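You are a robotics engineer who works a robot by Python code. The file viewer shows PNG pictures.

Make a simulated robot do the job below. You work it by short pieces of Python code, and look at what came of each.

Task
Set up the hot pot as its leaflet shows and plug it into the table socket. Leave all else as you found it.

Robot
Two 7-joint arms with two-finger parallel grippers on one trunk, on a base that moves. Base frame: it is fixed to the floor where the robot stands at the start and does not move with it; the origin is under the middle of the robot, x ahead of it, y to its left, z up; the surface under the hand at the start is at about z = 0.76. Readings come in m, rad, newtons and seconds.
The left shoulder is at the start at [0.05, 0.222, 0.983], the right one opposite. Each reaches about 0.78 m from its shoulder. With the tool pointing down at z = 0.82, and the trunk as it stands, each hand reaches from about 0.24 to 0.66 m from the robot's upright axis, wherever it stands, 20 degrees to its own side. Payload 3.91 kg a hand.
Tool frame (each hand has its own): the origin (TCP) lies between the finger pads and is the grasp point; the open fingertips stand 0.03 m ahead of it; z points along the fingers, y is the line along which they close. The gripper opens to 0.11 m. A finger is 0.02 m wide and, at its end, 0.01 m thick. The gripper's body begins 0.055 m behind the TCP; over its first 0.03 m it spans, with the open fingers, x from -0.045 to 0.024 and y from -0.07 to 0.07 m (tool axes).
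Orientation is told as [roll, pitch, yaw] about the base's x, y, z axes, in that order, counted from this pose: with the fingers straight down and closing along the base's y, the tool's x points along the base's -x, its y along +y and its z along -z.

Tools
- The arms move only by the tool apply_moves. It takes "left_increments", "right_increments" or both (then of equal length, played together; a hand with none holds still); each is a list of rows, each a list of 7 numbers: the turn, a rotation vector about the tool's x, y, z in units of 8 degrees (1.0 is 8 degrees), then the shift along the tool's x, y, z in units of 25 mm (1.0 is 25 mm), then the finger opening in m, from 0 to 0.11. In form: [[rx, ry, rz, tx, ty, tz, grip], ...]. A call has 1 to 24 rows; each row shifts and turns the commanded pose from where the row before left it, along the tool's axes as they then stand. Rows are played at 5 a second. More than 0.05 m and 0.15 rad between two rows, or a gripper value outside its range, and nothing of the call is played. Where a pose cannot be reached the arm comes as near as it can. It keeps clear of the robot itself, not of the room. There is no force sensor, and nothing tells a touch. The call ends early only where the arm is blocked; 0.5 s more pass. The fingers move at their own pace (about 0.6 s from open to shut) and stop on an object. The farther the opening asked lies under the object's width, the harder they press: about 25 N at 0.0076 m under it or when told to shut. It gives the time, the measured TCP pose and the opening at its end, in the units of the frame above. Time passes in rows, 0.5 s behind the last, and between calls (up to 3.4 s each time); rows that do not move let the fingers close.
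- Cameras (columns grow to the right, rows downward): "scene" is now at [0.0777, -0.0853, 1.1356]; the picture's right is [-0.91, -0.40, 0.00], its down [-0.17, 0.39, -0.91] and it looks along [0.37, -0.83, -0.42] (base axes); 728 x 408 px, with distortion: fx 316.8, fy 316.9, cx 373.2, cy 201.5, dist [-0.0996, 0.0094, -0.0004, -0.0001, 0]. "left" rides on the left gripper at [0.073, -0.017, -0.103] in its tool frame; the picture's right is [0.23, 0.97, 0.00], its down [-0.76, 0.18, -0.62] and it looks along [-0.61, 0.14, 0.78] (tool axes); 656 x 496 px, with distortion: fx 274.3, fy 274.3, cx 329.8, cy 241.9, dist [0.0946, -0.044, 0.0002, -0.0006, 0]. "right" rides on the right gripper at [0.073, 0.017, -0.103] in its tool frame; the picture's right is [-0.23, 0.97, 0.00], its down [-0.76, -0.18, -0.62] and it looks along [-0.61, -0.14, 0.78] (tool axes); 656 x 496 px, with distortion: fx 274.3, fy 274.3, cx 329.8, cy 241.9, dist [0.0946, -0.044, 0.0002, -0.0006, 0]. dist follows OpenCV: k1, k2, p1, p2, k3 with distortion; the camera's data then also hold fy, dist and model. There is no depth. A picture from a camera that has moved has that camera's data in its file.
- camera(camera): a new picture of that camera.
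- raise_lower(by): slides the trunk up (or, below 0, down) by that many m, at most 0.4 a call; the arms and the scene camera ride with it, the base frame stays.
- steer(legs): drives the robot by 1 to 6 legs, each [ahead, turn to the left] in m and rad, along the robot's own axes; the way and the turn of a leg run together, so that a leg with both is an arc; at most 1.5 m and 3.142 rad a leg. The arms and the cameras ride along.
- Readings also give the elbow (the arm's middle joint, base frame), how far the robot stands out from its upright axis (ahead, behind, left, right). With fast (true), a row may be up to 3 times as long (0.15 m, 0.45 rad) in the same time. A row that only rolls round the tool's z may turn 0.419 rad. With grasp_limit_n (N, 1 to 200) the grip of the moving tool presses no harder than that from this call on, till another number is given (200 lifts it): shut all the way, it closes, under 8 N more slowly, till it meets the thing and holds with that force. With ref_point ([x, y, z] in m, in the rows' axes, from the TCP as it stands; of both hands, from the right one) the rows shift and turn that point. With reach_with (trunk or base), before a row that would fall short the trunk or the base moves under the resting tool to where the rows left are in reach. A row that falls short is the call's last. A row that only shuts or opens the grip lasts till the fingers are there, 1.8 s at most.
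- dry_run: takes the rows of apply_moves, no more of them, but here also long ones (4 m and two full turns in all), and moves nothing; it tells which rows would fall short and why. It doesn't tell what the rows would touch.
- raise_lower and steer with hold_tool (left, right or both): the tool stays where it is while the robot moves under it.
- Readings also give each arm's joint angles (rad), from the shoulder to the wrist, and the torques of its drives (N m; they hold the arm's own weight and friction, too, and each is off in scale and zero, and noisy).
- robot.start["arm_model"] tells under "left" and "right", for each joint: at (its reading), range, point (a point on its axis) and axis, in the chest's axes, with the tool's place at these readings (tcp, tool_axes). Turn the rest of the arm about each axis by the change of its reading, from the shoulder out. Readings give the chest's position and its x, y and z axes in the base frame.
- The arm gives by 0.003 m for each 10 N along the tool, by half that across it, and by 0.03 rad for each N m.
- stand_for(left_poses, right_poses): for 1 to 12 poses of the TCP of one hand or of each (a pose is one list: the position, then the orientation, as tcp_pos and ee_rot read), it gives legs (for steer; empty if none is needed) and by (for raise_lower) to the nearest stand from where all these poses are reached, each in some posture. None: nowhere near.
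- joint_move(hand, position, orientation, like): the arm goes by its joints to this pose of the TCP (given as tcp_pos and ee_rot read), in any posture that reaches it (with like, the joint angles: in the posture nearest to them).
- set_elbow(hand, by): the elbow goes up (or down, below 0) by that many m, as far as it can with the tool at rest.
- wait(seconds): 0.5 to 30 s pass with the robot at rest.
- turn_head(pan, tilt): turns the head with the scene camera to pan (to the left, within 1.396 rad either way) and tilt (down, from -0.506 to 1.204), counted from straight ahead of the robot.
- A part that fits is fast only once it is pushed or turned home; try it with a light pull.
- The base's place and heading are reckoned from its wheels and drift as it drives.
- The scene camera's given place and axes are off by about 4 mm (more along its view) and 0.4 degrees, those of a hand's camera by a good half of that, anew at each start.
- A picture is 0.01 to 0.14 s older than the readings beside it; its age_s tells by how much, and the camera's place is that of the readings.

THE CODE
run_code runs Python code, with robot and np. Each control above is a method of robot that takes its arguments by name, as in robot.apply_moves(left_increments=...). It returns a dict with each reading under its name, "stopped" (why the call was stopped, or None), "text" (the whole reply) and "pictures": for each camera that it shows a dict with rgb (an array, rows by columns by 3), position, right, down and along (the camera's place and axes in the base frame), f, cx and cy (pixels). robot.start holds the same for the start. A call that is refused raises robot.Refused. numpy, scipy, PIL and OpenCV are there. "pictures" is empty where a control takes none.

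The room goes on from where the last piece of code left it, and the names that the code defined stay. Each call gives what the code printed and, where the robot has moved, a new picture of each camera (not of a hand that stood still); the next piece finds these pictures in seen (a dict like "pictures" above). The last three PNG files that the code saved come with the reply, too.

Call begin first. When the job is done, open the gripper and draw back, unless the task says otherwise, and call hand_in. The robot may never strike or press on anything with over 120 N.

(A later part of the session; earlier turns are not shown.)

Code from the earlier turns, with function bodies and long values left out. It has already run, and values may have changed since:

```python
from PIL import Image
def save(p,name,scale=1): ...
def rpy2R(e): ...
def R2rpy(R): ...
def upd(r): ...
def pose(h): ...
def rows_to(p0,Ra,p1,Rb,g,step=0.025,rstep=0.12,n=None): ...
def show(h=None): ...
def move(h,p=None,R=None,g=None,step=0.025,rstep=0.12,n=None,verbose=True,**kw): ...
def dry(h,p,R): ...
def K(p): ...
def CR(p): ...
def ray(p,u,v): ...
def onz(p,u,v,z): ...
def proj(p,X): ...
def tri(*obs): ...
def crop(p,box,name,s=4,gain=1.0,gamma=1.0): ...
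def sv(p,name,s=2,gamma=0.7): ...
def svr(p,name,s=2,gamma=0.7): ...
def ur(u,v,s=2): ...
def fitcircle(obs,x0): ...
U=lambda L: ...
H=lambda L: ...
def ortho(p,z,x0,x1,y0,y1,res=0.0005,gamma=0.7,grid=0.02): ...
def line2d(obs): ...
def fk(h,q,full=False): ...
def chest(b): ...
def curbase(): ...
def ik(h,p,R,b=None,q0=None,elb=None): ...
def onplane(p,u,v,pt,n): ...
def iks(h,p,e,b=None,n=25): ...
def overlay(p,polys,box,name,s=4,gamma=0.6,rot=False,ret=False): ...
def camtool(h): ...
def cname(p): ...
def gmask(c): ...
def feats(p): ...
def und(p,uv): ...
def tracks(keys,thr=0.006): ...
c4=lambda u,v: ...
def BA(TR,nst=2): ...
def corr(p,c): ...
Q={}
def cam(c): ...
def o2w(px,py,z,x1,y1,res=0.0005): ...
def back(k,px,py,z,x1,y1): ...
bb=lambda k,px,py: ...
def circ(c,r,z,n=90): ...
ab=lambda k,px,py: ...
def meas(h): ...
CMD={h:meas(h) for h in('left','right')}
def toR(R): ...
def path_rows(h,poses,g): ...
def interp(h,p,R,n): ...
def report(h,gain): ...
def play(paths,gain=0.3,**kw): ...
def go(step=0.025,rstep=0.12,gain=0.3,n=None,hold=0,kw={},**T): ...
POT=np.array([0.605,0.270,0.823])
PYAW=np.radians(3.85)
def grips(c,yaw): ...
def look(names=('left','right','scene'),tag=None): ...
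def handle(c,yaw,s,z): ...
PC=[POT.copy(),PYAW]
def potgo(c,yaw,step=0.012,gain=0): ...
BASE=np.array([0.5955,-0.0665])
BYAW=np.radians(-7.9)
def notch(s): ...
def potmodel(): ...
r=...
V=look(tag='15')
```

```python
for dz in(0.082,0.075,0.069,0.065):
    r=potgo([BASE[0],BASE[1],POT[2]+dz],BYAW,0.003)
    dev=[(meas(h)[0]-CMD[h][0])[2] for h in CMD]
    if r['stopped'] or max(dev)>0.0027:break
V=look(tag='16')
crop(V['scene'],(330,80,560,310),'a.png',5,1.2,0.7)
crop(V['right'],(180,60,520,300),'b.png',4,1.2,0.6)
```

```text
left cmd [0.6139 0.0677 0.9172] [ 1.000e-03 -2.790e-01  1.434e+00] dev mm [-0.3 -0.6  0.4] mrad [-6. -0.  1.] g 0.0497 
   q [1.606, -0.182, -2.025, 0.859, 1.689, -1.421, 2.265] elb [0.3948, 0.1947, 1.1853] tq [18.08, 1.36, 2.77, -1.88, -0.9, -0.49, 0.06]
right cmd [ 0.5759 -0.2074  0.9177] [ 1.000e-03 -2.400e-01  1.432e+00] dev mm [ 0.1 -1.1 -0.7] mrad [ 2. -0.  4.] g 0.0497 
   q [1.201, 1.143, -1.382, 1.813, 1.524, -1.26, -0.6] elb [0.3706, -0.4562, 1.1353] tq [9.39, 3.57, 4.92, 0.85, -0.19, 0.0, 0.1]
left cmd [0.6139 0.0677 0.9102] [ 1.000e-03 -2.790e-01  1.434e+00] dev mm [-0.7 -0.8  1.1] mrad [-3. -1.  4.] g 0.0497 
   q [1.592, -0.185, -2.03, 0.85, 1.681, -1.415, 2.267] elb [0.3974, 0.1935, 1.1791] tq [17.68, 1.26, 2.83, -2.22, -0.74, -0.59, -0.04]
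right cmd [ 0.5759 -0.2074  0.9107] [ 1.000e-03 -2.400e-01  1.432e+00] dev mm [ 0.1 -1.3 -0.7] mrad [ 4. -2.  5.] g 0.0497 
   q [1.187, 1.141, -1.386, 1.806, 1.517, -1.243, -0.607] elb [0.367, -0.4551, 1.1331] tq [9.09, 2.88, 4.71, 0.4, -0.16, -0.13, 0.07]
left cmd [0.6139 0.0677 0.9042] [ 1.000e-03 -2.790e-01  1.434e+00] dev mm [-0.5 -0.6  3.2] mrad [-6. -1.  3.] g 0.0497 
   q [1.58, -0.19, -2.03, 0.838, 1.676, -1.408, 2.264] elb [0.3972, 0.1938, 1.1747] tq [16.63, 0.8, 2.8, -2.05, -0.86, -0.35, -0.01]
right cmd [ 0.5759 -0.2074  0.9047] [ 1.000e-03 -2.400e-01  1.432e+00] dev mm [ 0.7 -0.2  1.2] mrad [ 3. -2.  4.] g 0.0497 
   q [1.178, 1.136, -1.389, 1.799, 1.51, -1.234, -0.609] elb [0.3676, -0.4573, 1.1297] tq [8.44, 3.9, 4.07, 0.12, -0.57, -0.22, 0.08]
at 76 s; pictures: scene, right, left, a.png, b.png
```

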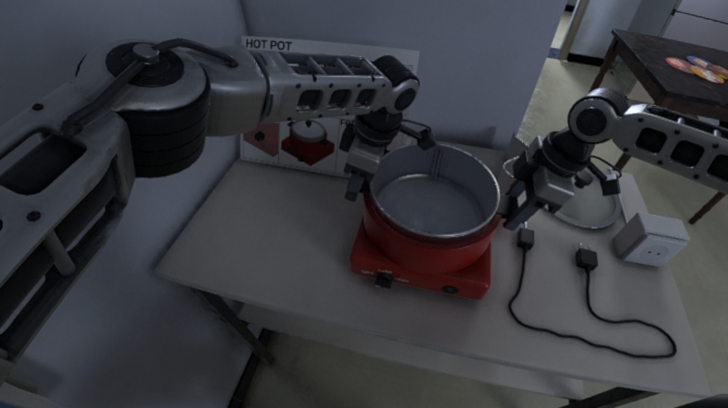

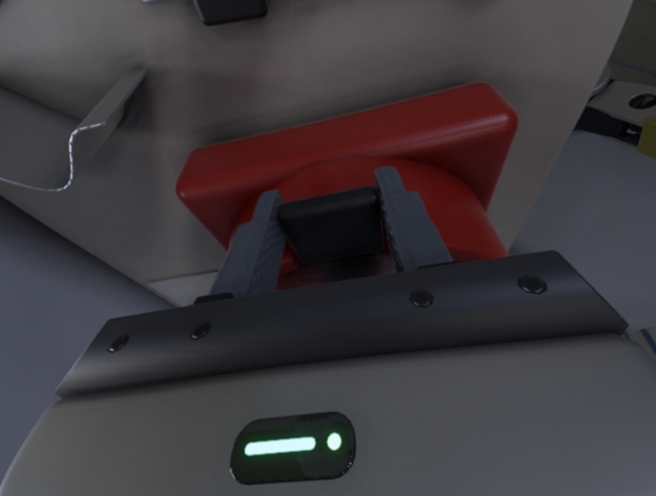

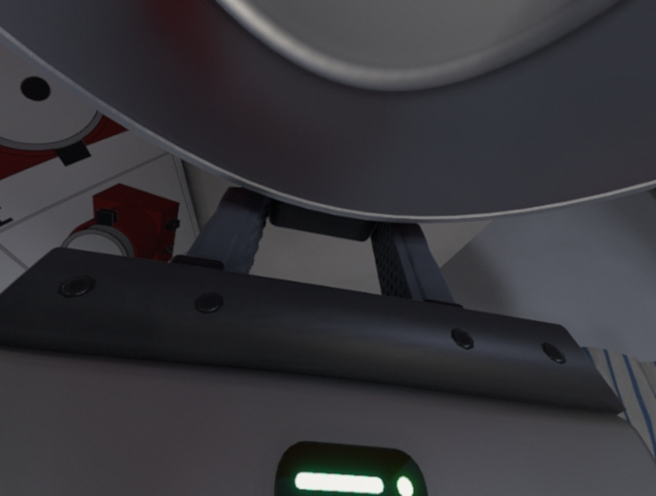

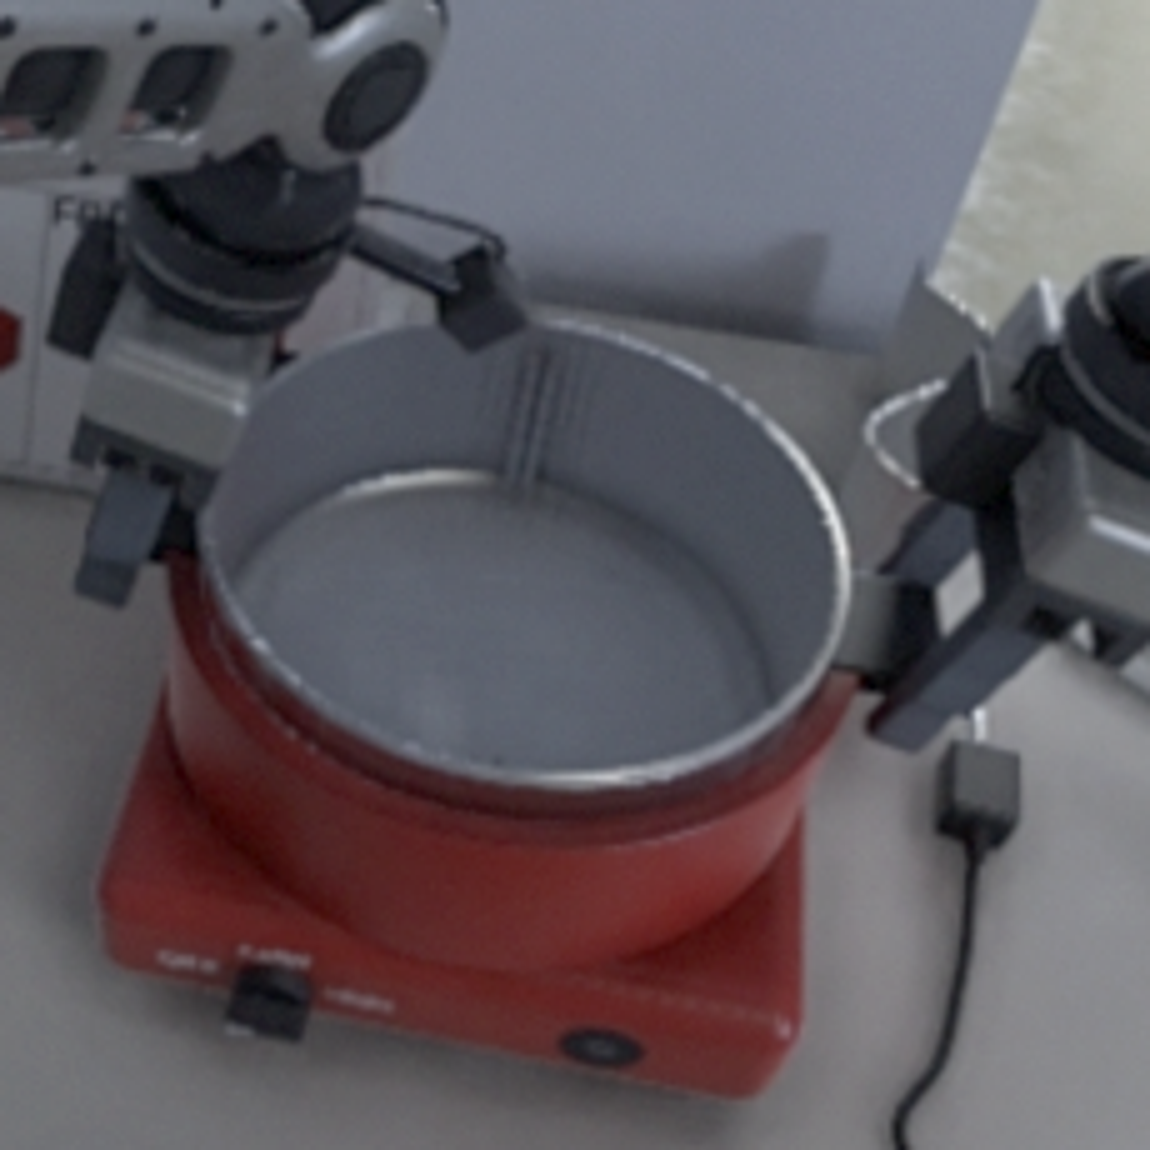

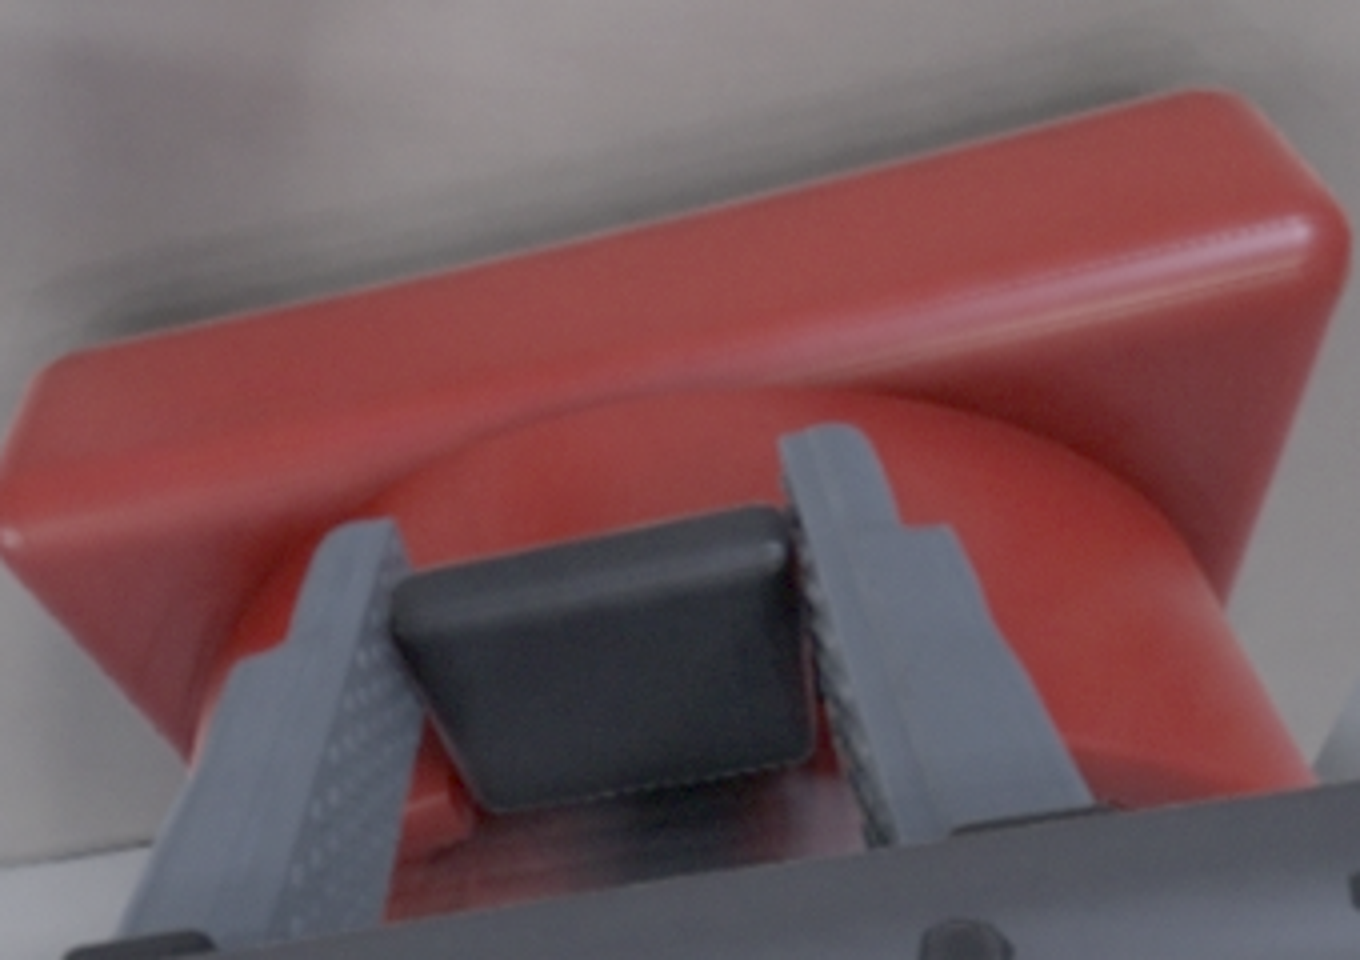

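```python
r=potgo([BASE[0],BASE[1],POT[2]+0.066],BYAW,0.002)
print([meas(h)[0] for h in CMD])
r=potgo([BASE[0],BASE[1],POT[2]+0.070],BYAW,0.002)
print([meas(h)[0] for h in CMD])
```

```text
left cmd [0.6139 0.0677 0.9012] [ 1.000e-03 -2.790e-01  1.434e+00] dev mm [-0.5 -0.3  4.6] mrad [-12.   2.   4.] g 0.0497 
   q [1.573, -0.188, -2.028, 0.833, 1.676, -1.405, 2.258] elb [0.3993, 0.196, 1.1763] tq [14.12, 0.9, 2.48, -1.23, -0.3, -0.21, -0.06]
right cmd [ 0.5759 -0.2074  0.9017] [ 1.000e-03 -2.400e-01  1.432e+00] dev mm [ 0.5 -0.3  4.1] mrad [-3.  1.  7.] g 0.0497 
   q [1.178, 1.131, -1.389, 1.794, 1.508, -1.241, -0.609] elb [0.3725, -0.4559, 1.1331] tq [6.23, 3.33, 3.02, -0.87, -0.62, -0.17, 0.03]
[array([0.61347098, 0.06741761, 0.9057762 ]), array([ 0.5764385 , -0.20763734,  0.90586817])]
left cmd [0.6139 0.0677 0.9052] [ 1.000e-03 -2.790e-01  1.434e+00] dev mm [-0.2  0.2  1.5] mrad [-6.  1.  4.] g 0.0497 
   q [1.578, -0.188, -2.026, 0.838, 1.674, -1.41, 2.262] elb [0.3972, 0.1919, 1.177] tq [17.81, 1.94, 2.67, -1.47, -0.74, -0.43, -0.04]
right cmd [ 0.5759 -0.2074  0.9057] [ 1.000e-03 -2.400e-01  1.432e+00] dev mm [ 0.9  0.4 -0.1] mrad [ 2. -1.  4.] g 0.0497 
   q [1.178, 1.134, -1.388, 1.798, 1.511, -1.237, -0.609] elb [0.3691, -0.4555, 1.1305] tq [8.92, 4.29, 4.49, 0.44, -0.47, -0.21, 0.18]
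[array([0.61375748, 0.06786782, 0.90671696]), array([ 0.57679662, -0.20690674,  0.90567444])]
at 77 s; pictures: scene
```

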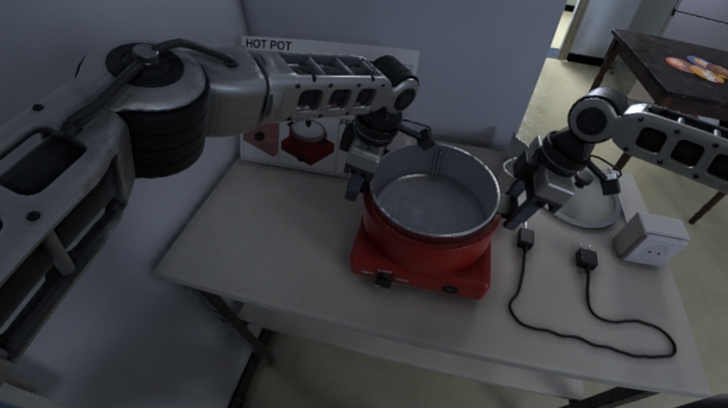

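```python
r=go(left=(None,None,0.072),right=(None,None,0.072),hold=3,gain=0)
r=go(left=(CMD['left'][0]+[0,0.005,0.11],),right=(CMD['right'][0]+[0,-0.01,0.11],),step=0.015)
V=look(tag='17')
r=go(left=([0.50,0.12,1.05],[0,-0.1,1.0],0.11),right=([0.60,-0.06,1.05],[0,0.12,1.43],0.11))
V=look(tag='18');svr(V['right'],'a.png')
```

```text
left cmd [0.6139 0.0677 0.9052] [ 1.000e-03 -2.790e-01  1.434e+00] dev mm [-0.3  1.3  2.5] mrad [-7. -0.  4.] g 0.0719 
   q [1.58, -0.185, -2.026, 0.841, 1.674, -1.41, 2.262] elb [0.3967, 0.1969, 1.1805] tq [15.8, -0.14, 2.78, -1.46, -0.17, -0.17, 0.08]
right cmd [ 0.5759 -0.2074  0.9057] [ 1.000e-03 -2.400e-01  1.432e+00] dev mm [ 0.1  0.1 -1.1] mrad [ 1. -1.  4.] g 0.0719 
   q [1.175, 1.134, -1.388, 1.796, 1.508, -1.236, -0.611] elb [0.3667, -0.4553, 1.1324] tq [9.71, 1.67, 4.41, 1.03, 0.21, 0.27, 0.08]
left cmd [0.6139 0.0727 1.0152] [ 1.000e-03 -2.790e-01  1.434e+00] dev mm [0.1 1.6 0.8] mrad [-8. -0.  5.] g 0.0719 
   q [1.796, -0.129, -1.955, 0.93, 1.789, -1.553, 2.238] elb [0.3914, 0.209, 1.2451] tq [15.81, 1.0, 3.14, -2.0, -0.17, -0.25, 0.03]
right cmd [ 0.5759 -0.2174  1.0157] [ 1.000e-03 -2.400e-01  1.432e+00] dev mm [-0.1 -2.  -0.5] mrad [ 2. -1.  3.] g 0.0719 
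   q [1.361, 1.187, -1.265, 1.845, 1.66, -1.497, -0.59] elb [0.3592, -0.464, 1.1634] tq [9.22, -0.03, 4.88, 0.18, 0.22, 0.21, 0.1]
left cmd [0.5  0.12 1.05] [-0.  -0.1  1. ] dev mm [-0.5 -1.4  1.6] mrad [-5.  0. -6.] g 0.1098 
   q [1.958, 0.365, -1.845, 1.74, 1.824, -1.436, 2.103] elb [0.34, 0.3473, 1.2855] tq [12.78, 0.8, 4.17, -1.66, 0.11, -0.14, 0.02]
right cmd [ 0.6  -0.06  1.05] [0.   0.12 1.43] dev mm [-0.3 -1.7  1.3] mrad [2. 3. 4.] g 0.1099 
   q [1.637, 0.501, -1.482, 1.477, 1.59, -1.81, -0.258] elb [0.4748, -0.2938, 1.2028] tq [12.94, -0.93, 4.19, 0.14, -0.08, -0.03, 0.06]
at 83 s; pictures: scene, right, left, a.png
```

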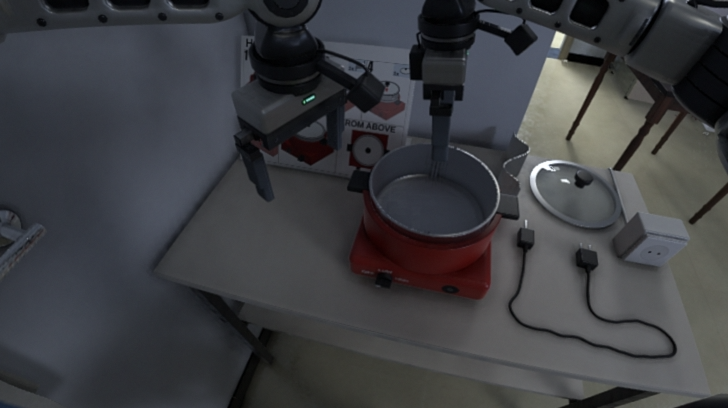

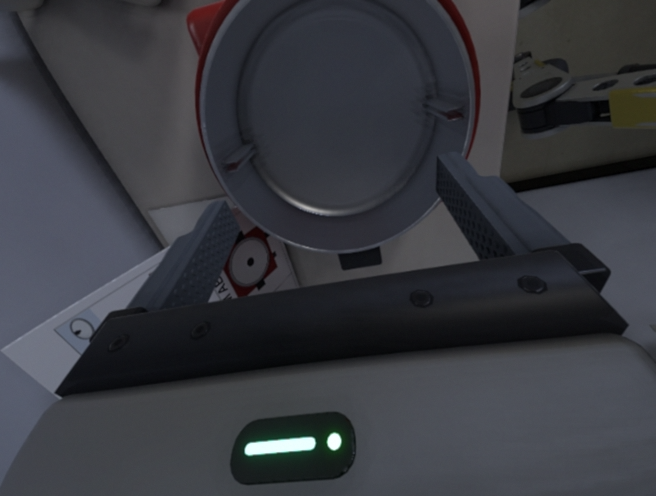

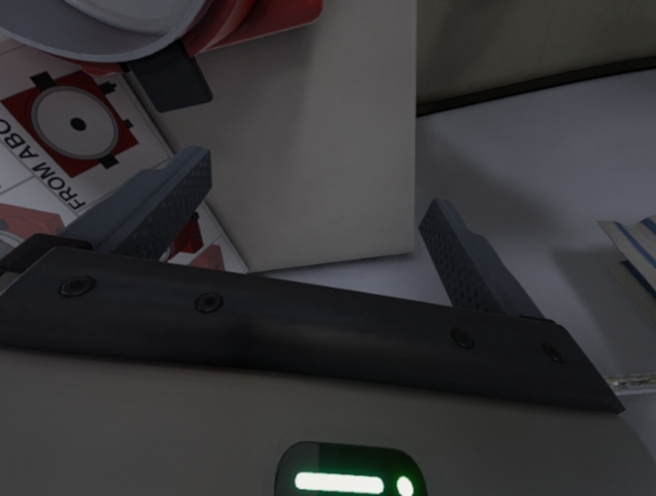

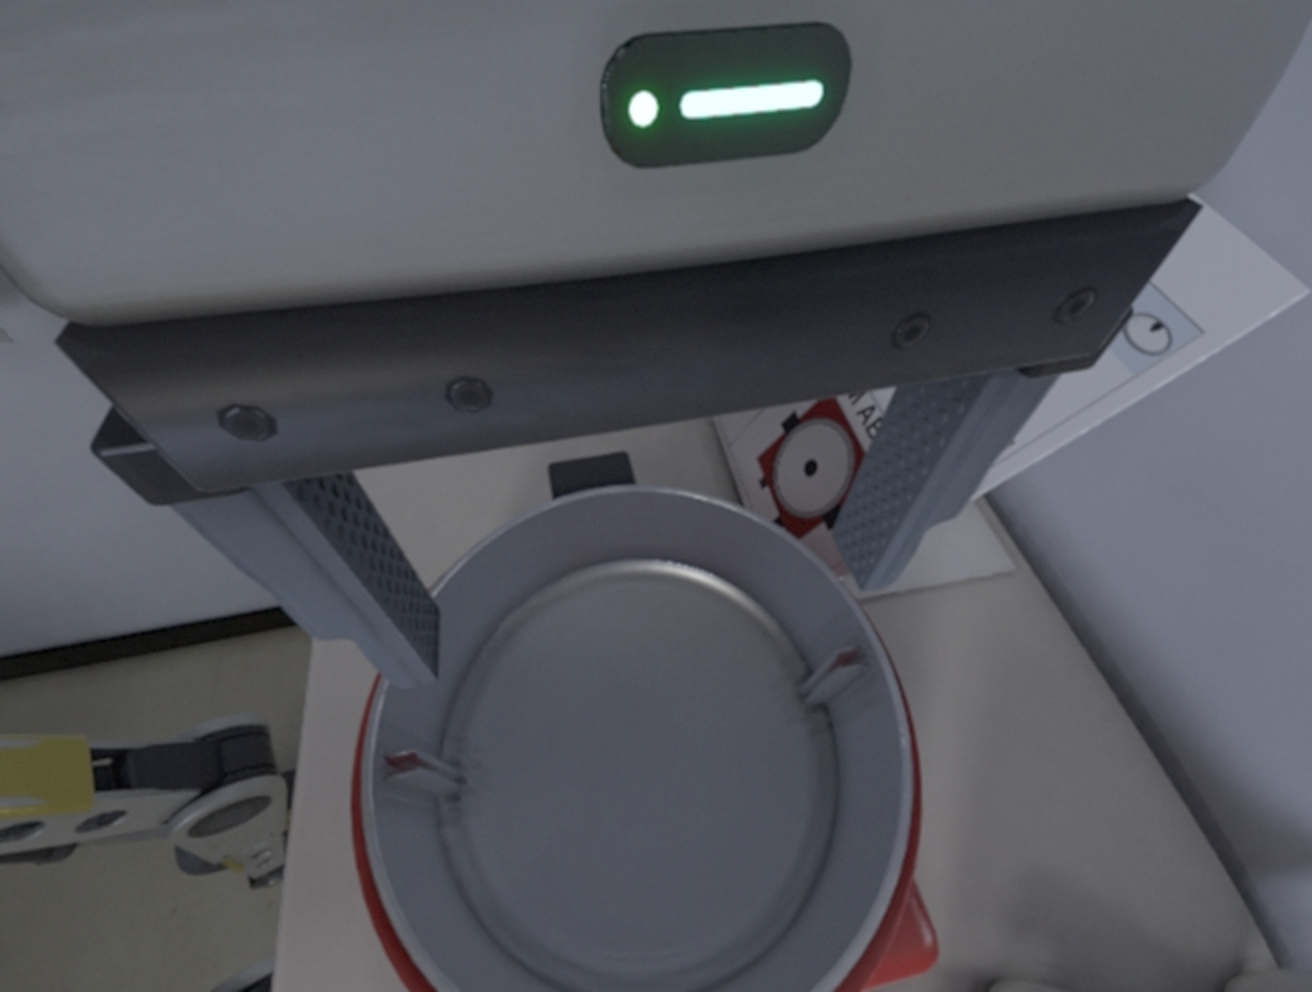

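```python
r=go(right=([0.59,-0.083,1.02],[0,0.1,-0.138]),left=([0.45,0.16,1.05],[0,0,0.3]))
Q['R19']=cam('right');svr(Q['R19'],'a.png')
r=go(right=([0.52,-0.075,1.04],[0,0.25,-0.138]))
Q['R20']=cam('right');svr(Q['R20'],'b.png')
r=go(right=([0.70,-0.30,1.0],[0,0.0,-0.138]))
Q['R21']=cam('right');svr(Q['R21'],'c.png')
```

```text
right cmd [ 0.59  -0.083  1.02 ] [ 0.     0.1   -0.138] dev mm [ 1.1 -0.1 -0.3] mrad [-0.  3. -3.] g 0.1099 
   q [1.548, 0.634, -1.456, 1.548, 1.648, -1.703, 1.264] elb [0.4649, -0.335, 1.1806] tq [12.19, -1.23, 4.75, -0.24, 0.14, 0.12, 0.06]
left cmd [0.45 0.16 1.05] [0.  0.  0.3] dev mm [-0.4  0.1  1.3] mrad [-0.  1. -2.] g 0.1098 
   q [1.922, 0.611, -1.778, 1.963, 1.836, -1.463, 1.407] elb [0.3073, 0.4079, 1.2691] tq [11.72, -0.31, 4.22, -0.69, -0.02, 0.05, 0.1]
right cmd [ 0.52  -0.075  1.04 ] [ 0.     0.25  -0.138] dev mm [ 1.1 -0.6 -0.5] mrad [ 3. -4.  4.] g 0.1099 
   q [1.539, 0.684, -1.41, 1.745, 1.819, -1.749, 1.431] elb [0.4595, -0.349, 1.1841] tq [11.11, -1.22, 4.48, 0.28, 0.44, 0.01, 0.03]
right cmd [ 0.7 -0.3  1. ] [ 0.     0.    -0.138] dev mm [-0.9  0.5 -1. ] mrad [ 7. -2.  4.] g 0.1099 
   q [1.511, 0.888, -1.442, 1.115, 1.506, -1.623, 0.555] elb [0.4277, -0.3989, 1.1729] tq [11.85, 0.35, 4.0, 0.63, -0.04, 0.19, 0.13]
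at 90 s; pictures: scene, right, left, a.png, b.png, c.png
```

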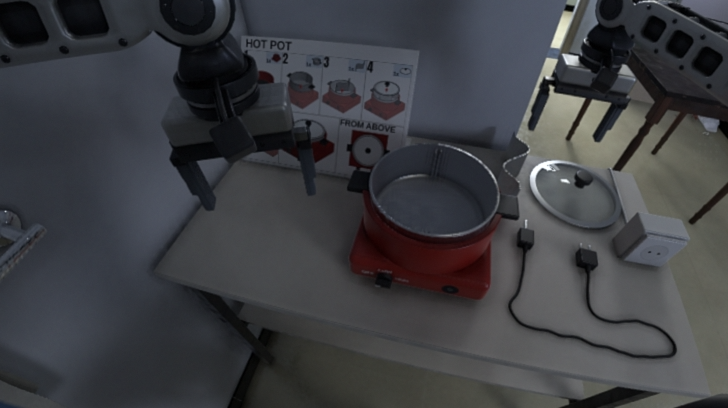

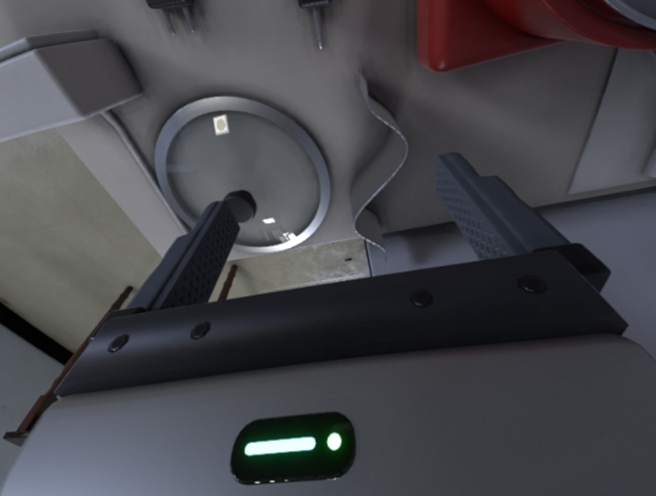

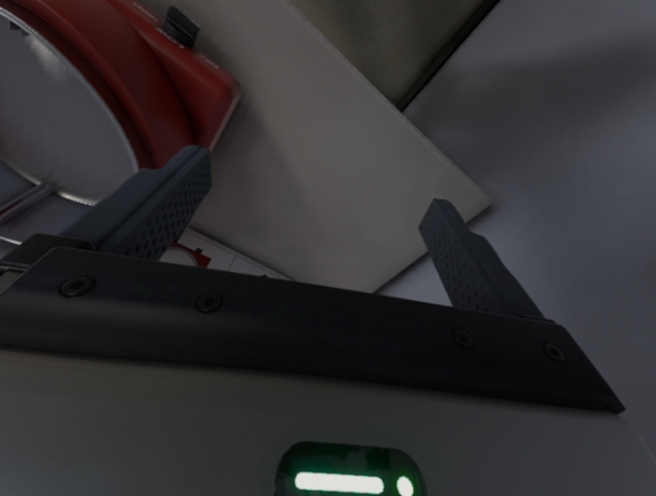

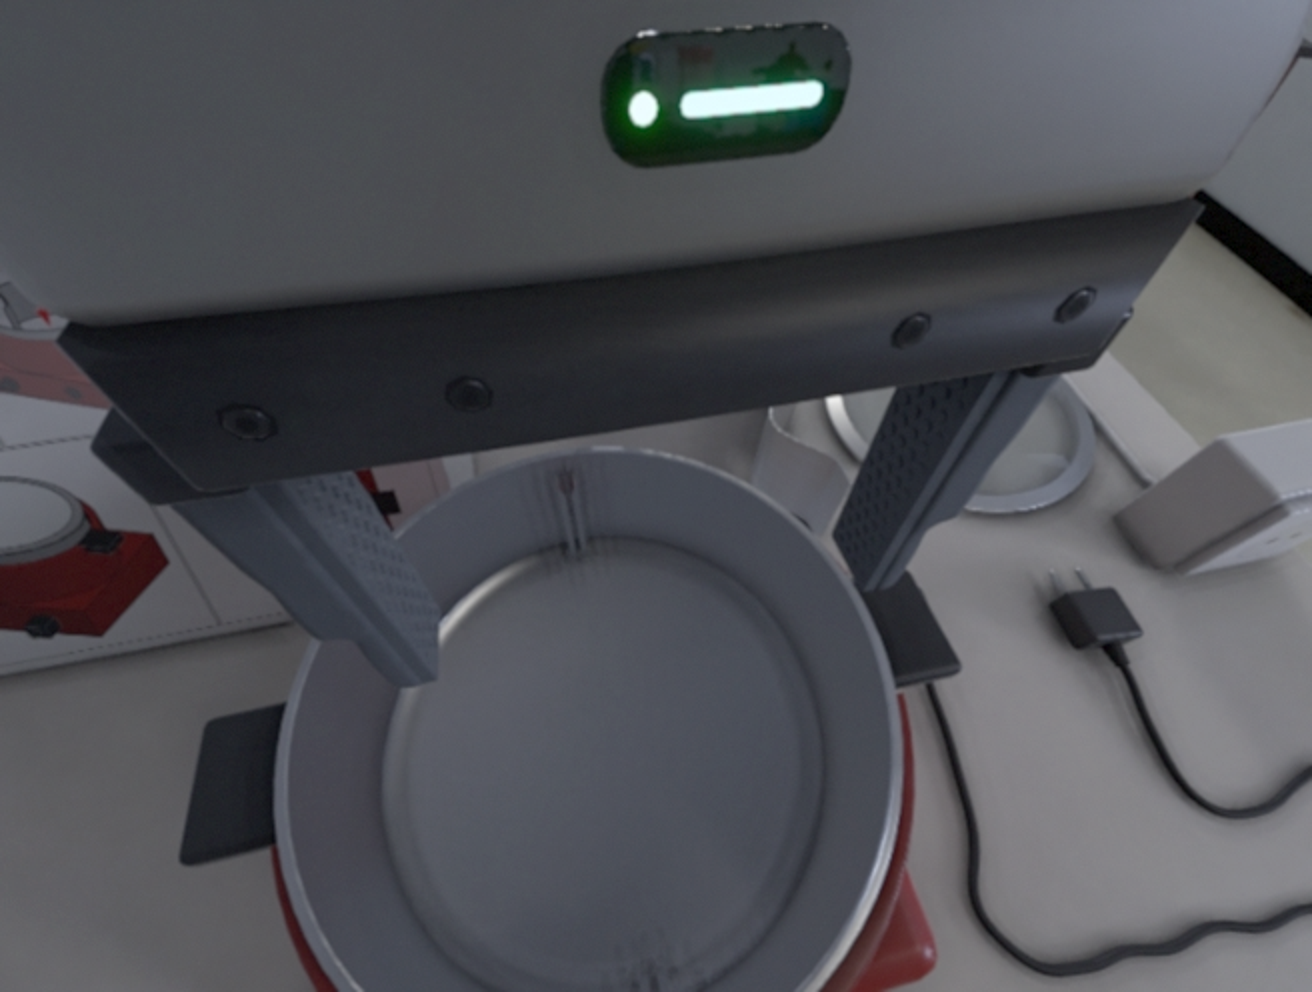

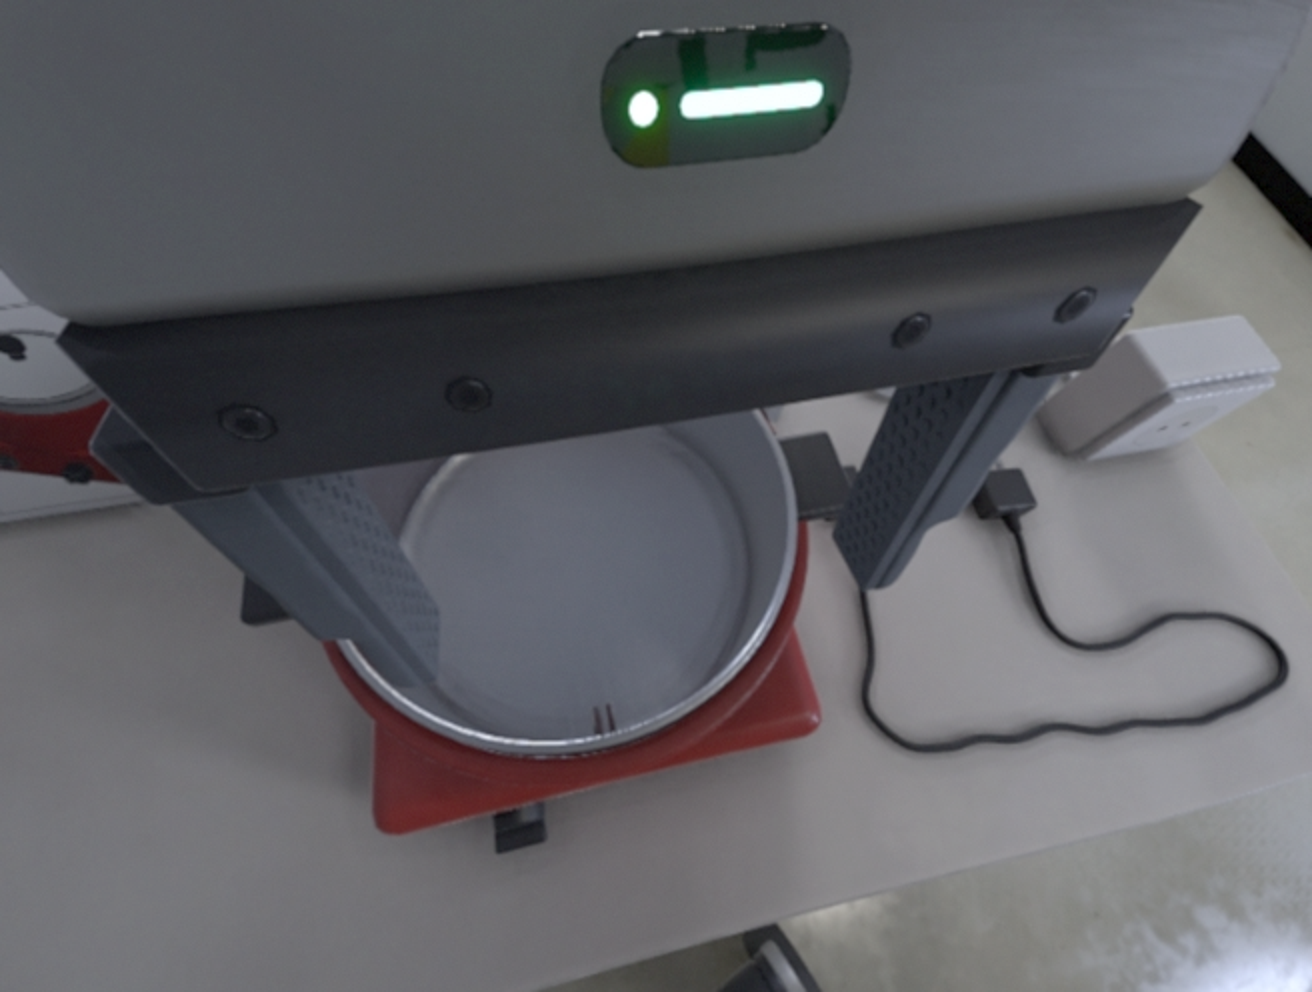

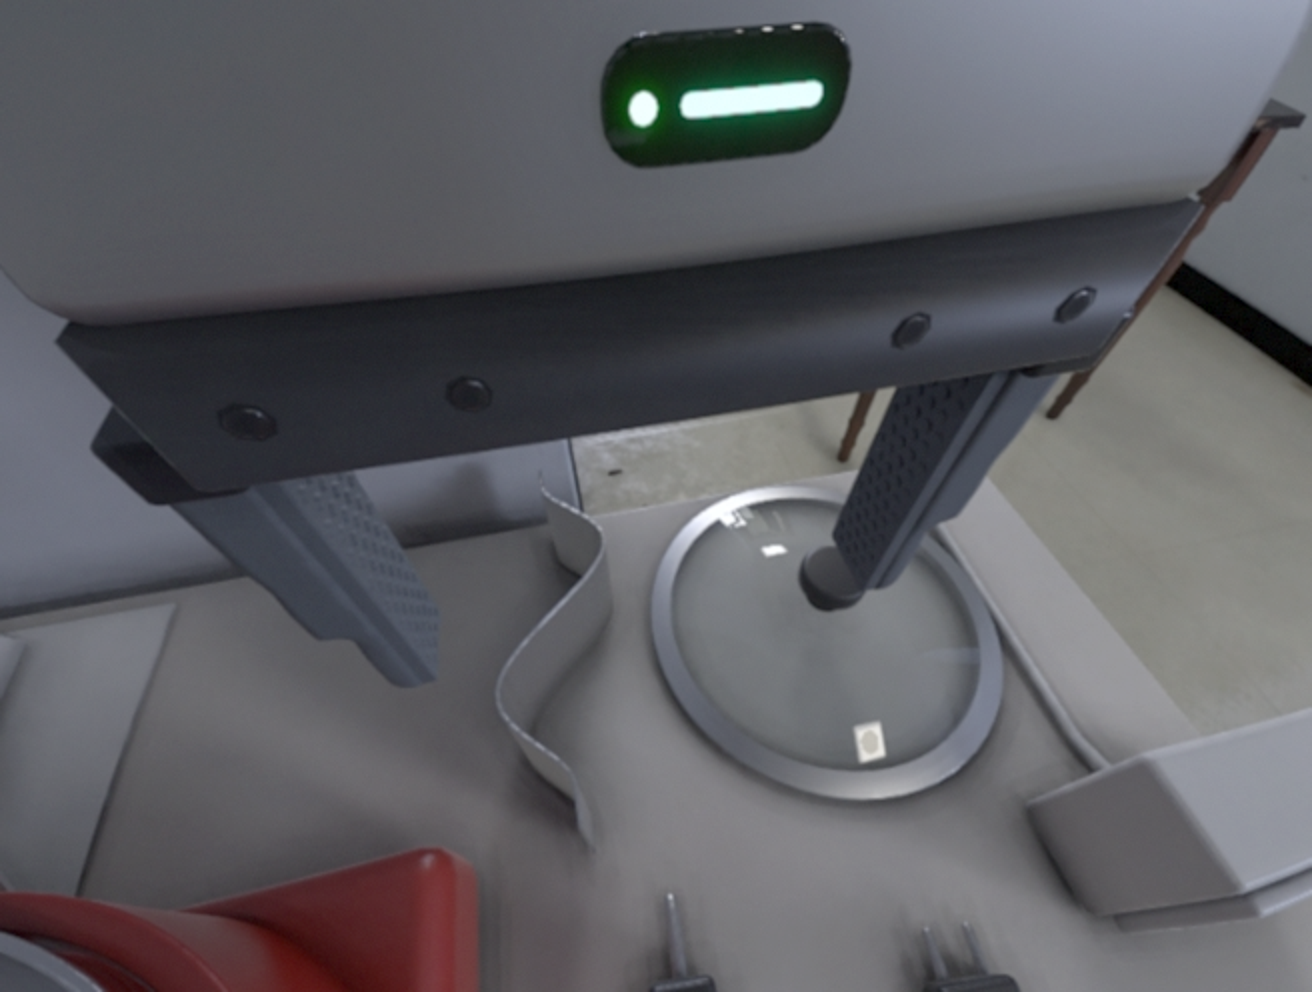

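```python
r=go(right=([0.75,-0.30,0.96],[0,0.0,1.2]),left=([0.47,0.12,1.05],[0,0,0.3]))
Q['R22']=cam('right');svr(Q['R22'],'a.png')
r=go(right=([0.75,-0.28,0.96],[0,0.05,0.3]))
Q['R23']=cam('right');svr(Q['R23'],'b.png')
z=0.84
ims=[ortho(Q[k],z,0.63,0.91,-0.38,-0.20,res=0.0004) for k in('R21','R22','R23')]
Image.fromarray(np.hstack(ims)).save('c.png')
```

```text
right cmd [ 0.75 -0.3   0.96] [0.  0.  1.2] dev mm [1.6 0.3 0. ] mrad [0. 5. 2.] g 0.1099 
   q [1.438, 0.616, -1.403, 0.595, 1.436, -1.536, -1.03] elb [0.4638, -0.3302, 1.1627] tq [14.19, 0.84, 2.92, 0.88, -0.09, 0.18, 0.17]
left cmd [0.47 0.12 1.05] [0.  0.  0.3] dev mm [0.4 0.1 1.1] mrad [ 1.  3. -1.] g 0.1098 
   q [1.876, 0.456, -1.768, 1.847, 1.822, -1.445, 1.447] elb [0.3355, 0.3748, 1.2732] tq [12.59, -0.23, 4.49, -1.18, 0.09, 0.0, 0.04]
right cmd [ 0.75 -0.28  0.96] [0.   0.05 0.3 ] dev mm [ 0.7  0.3 -1. ] mrad [-1. -5. -6.] g 0.1099 
   q [1.429, 0.543, -1.347, 0.536, 1.372, -1.588, -0.113] elb [0.4714, -0.3087, 1.1626] tq [14.22, 0.06, 2.74, 1.0, 0.09, 0.02, 0.14]
at 94 s; pictures: scene, right, left, a.png, b.png, c.png
```

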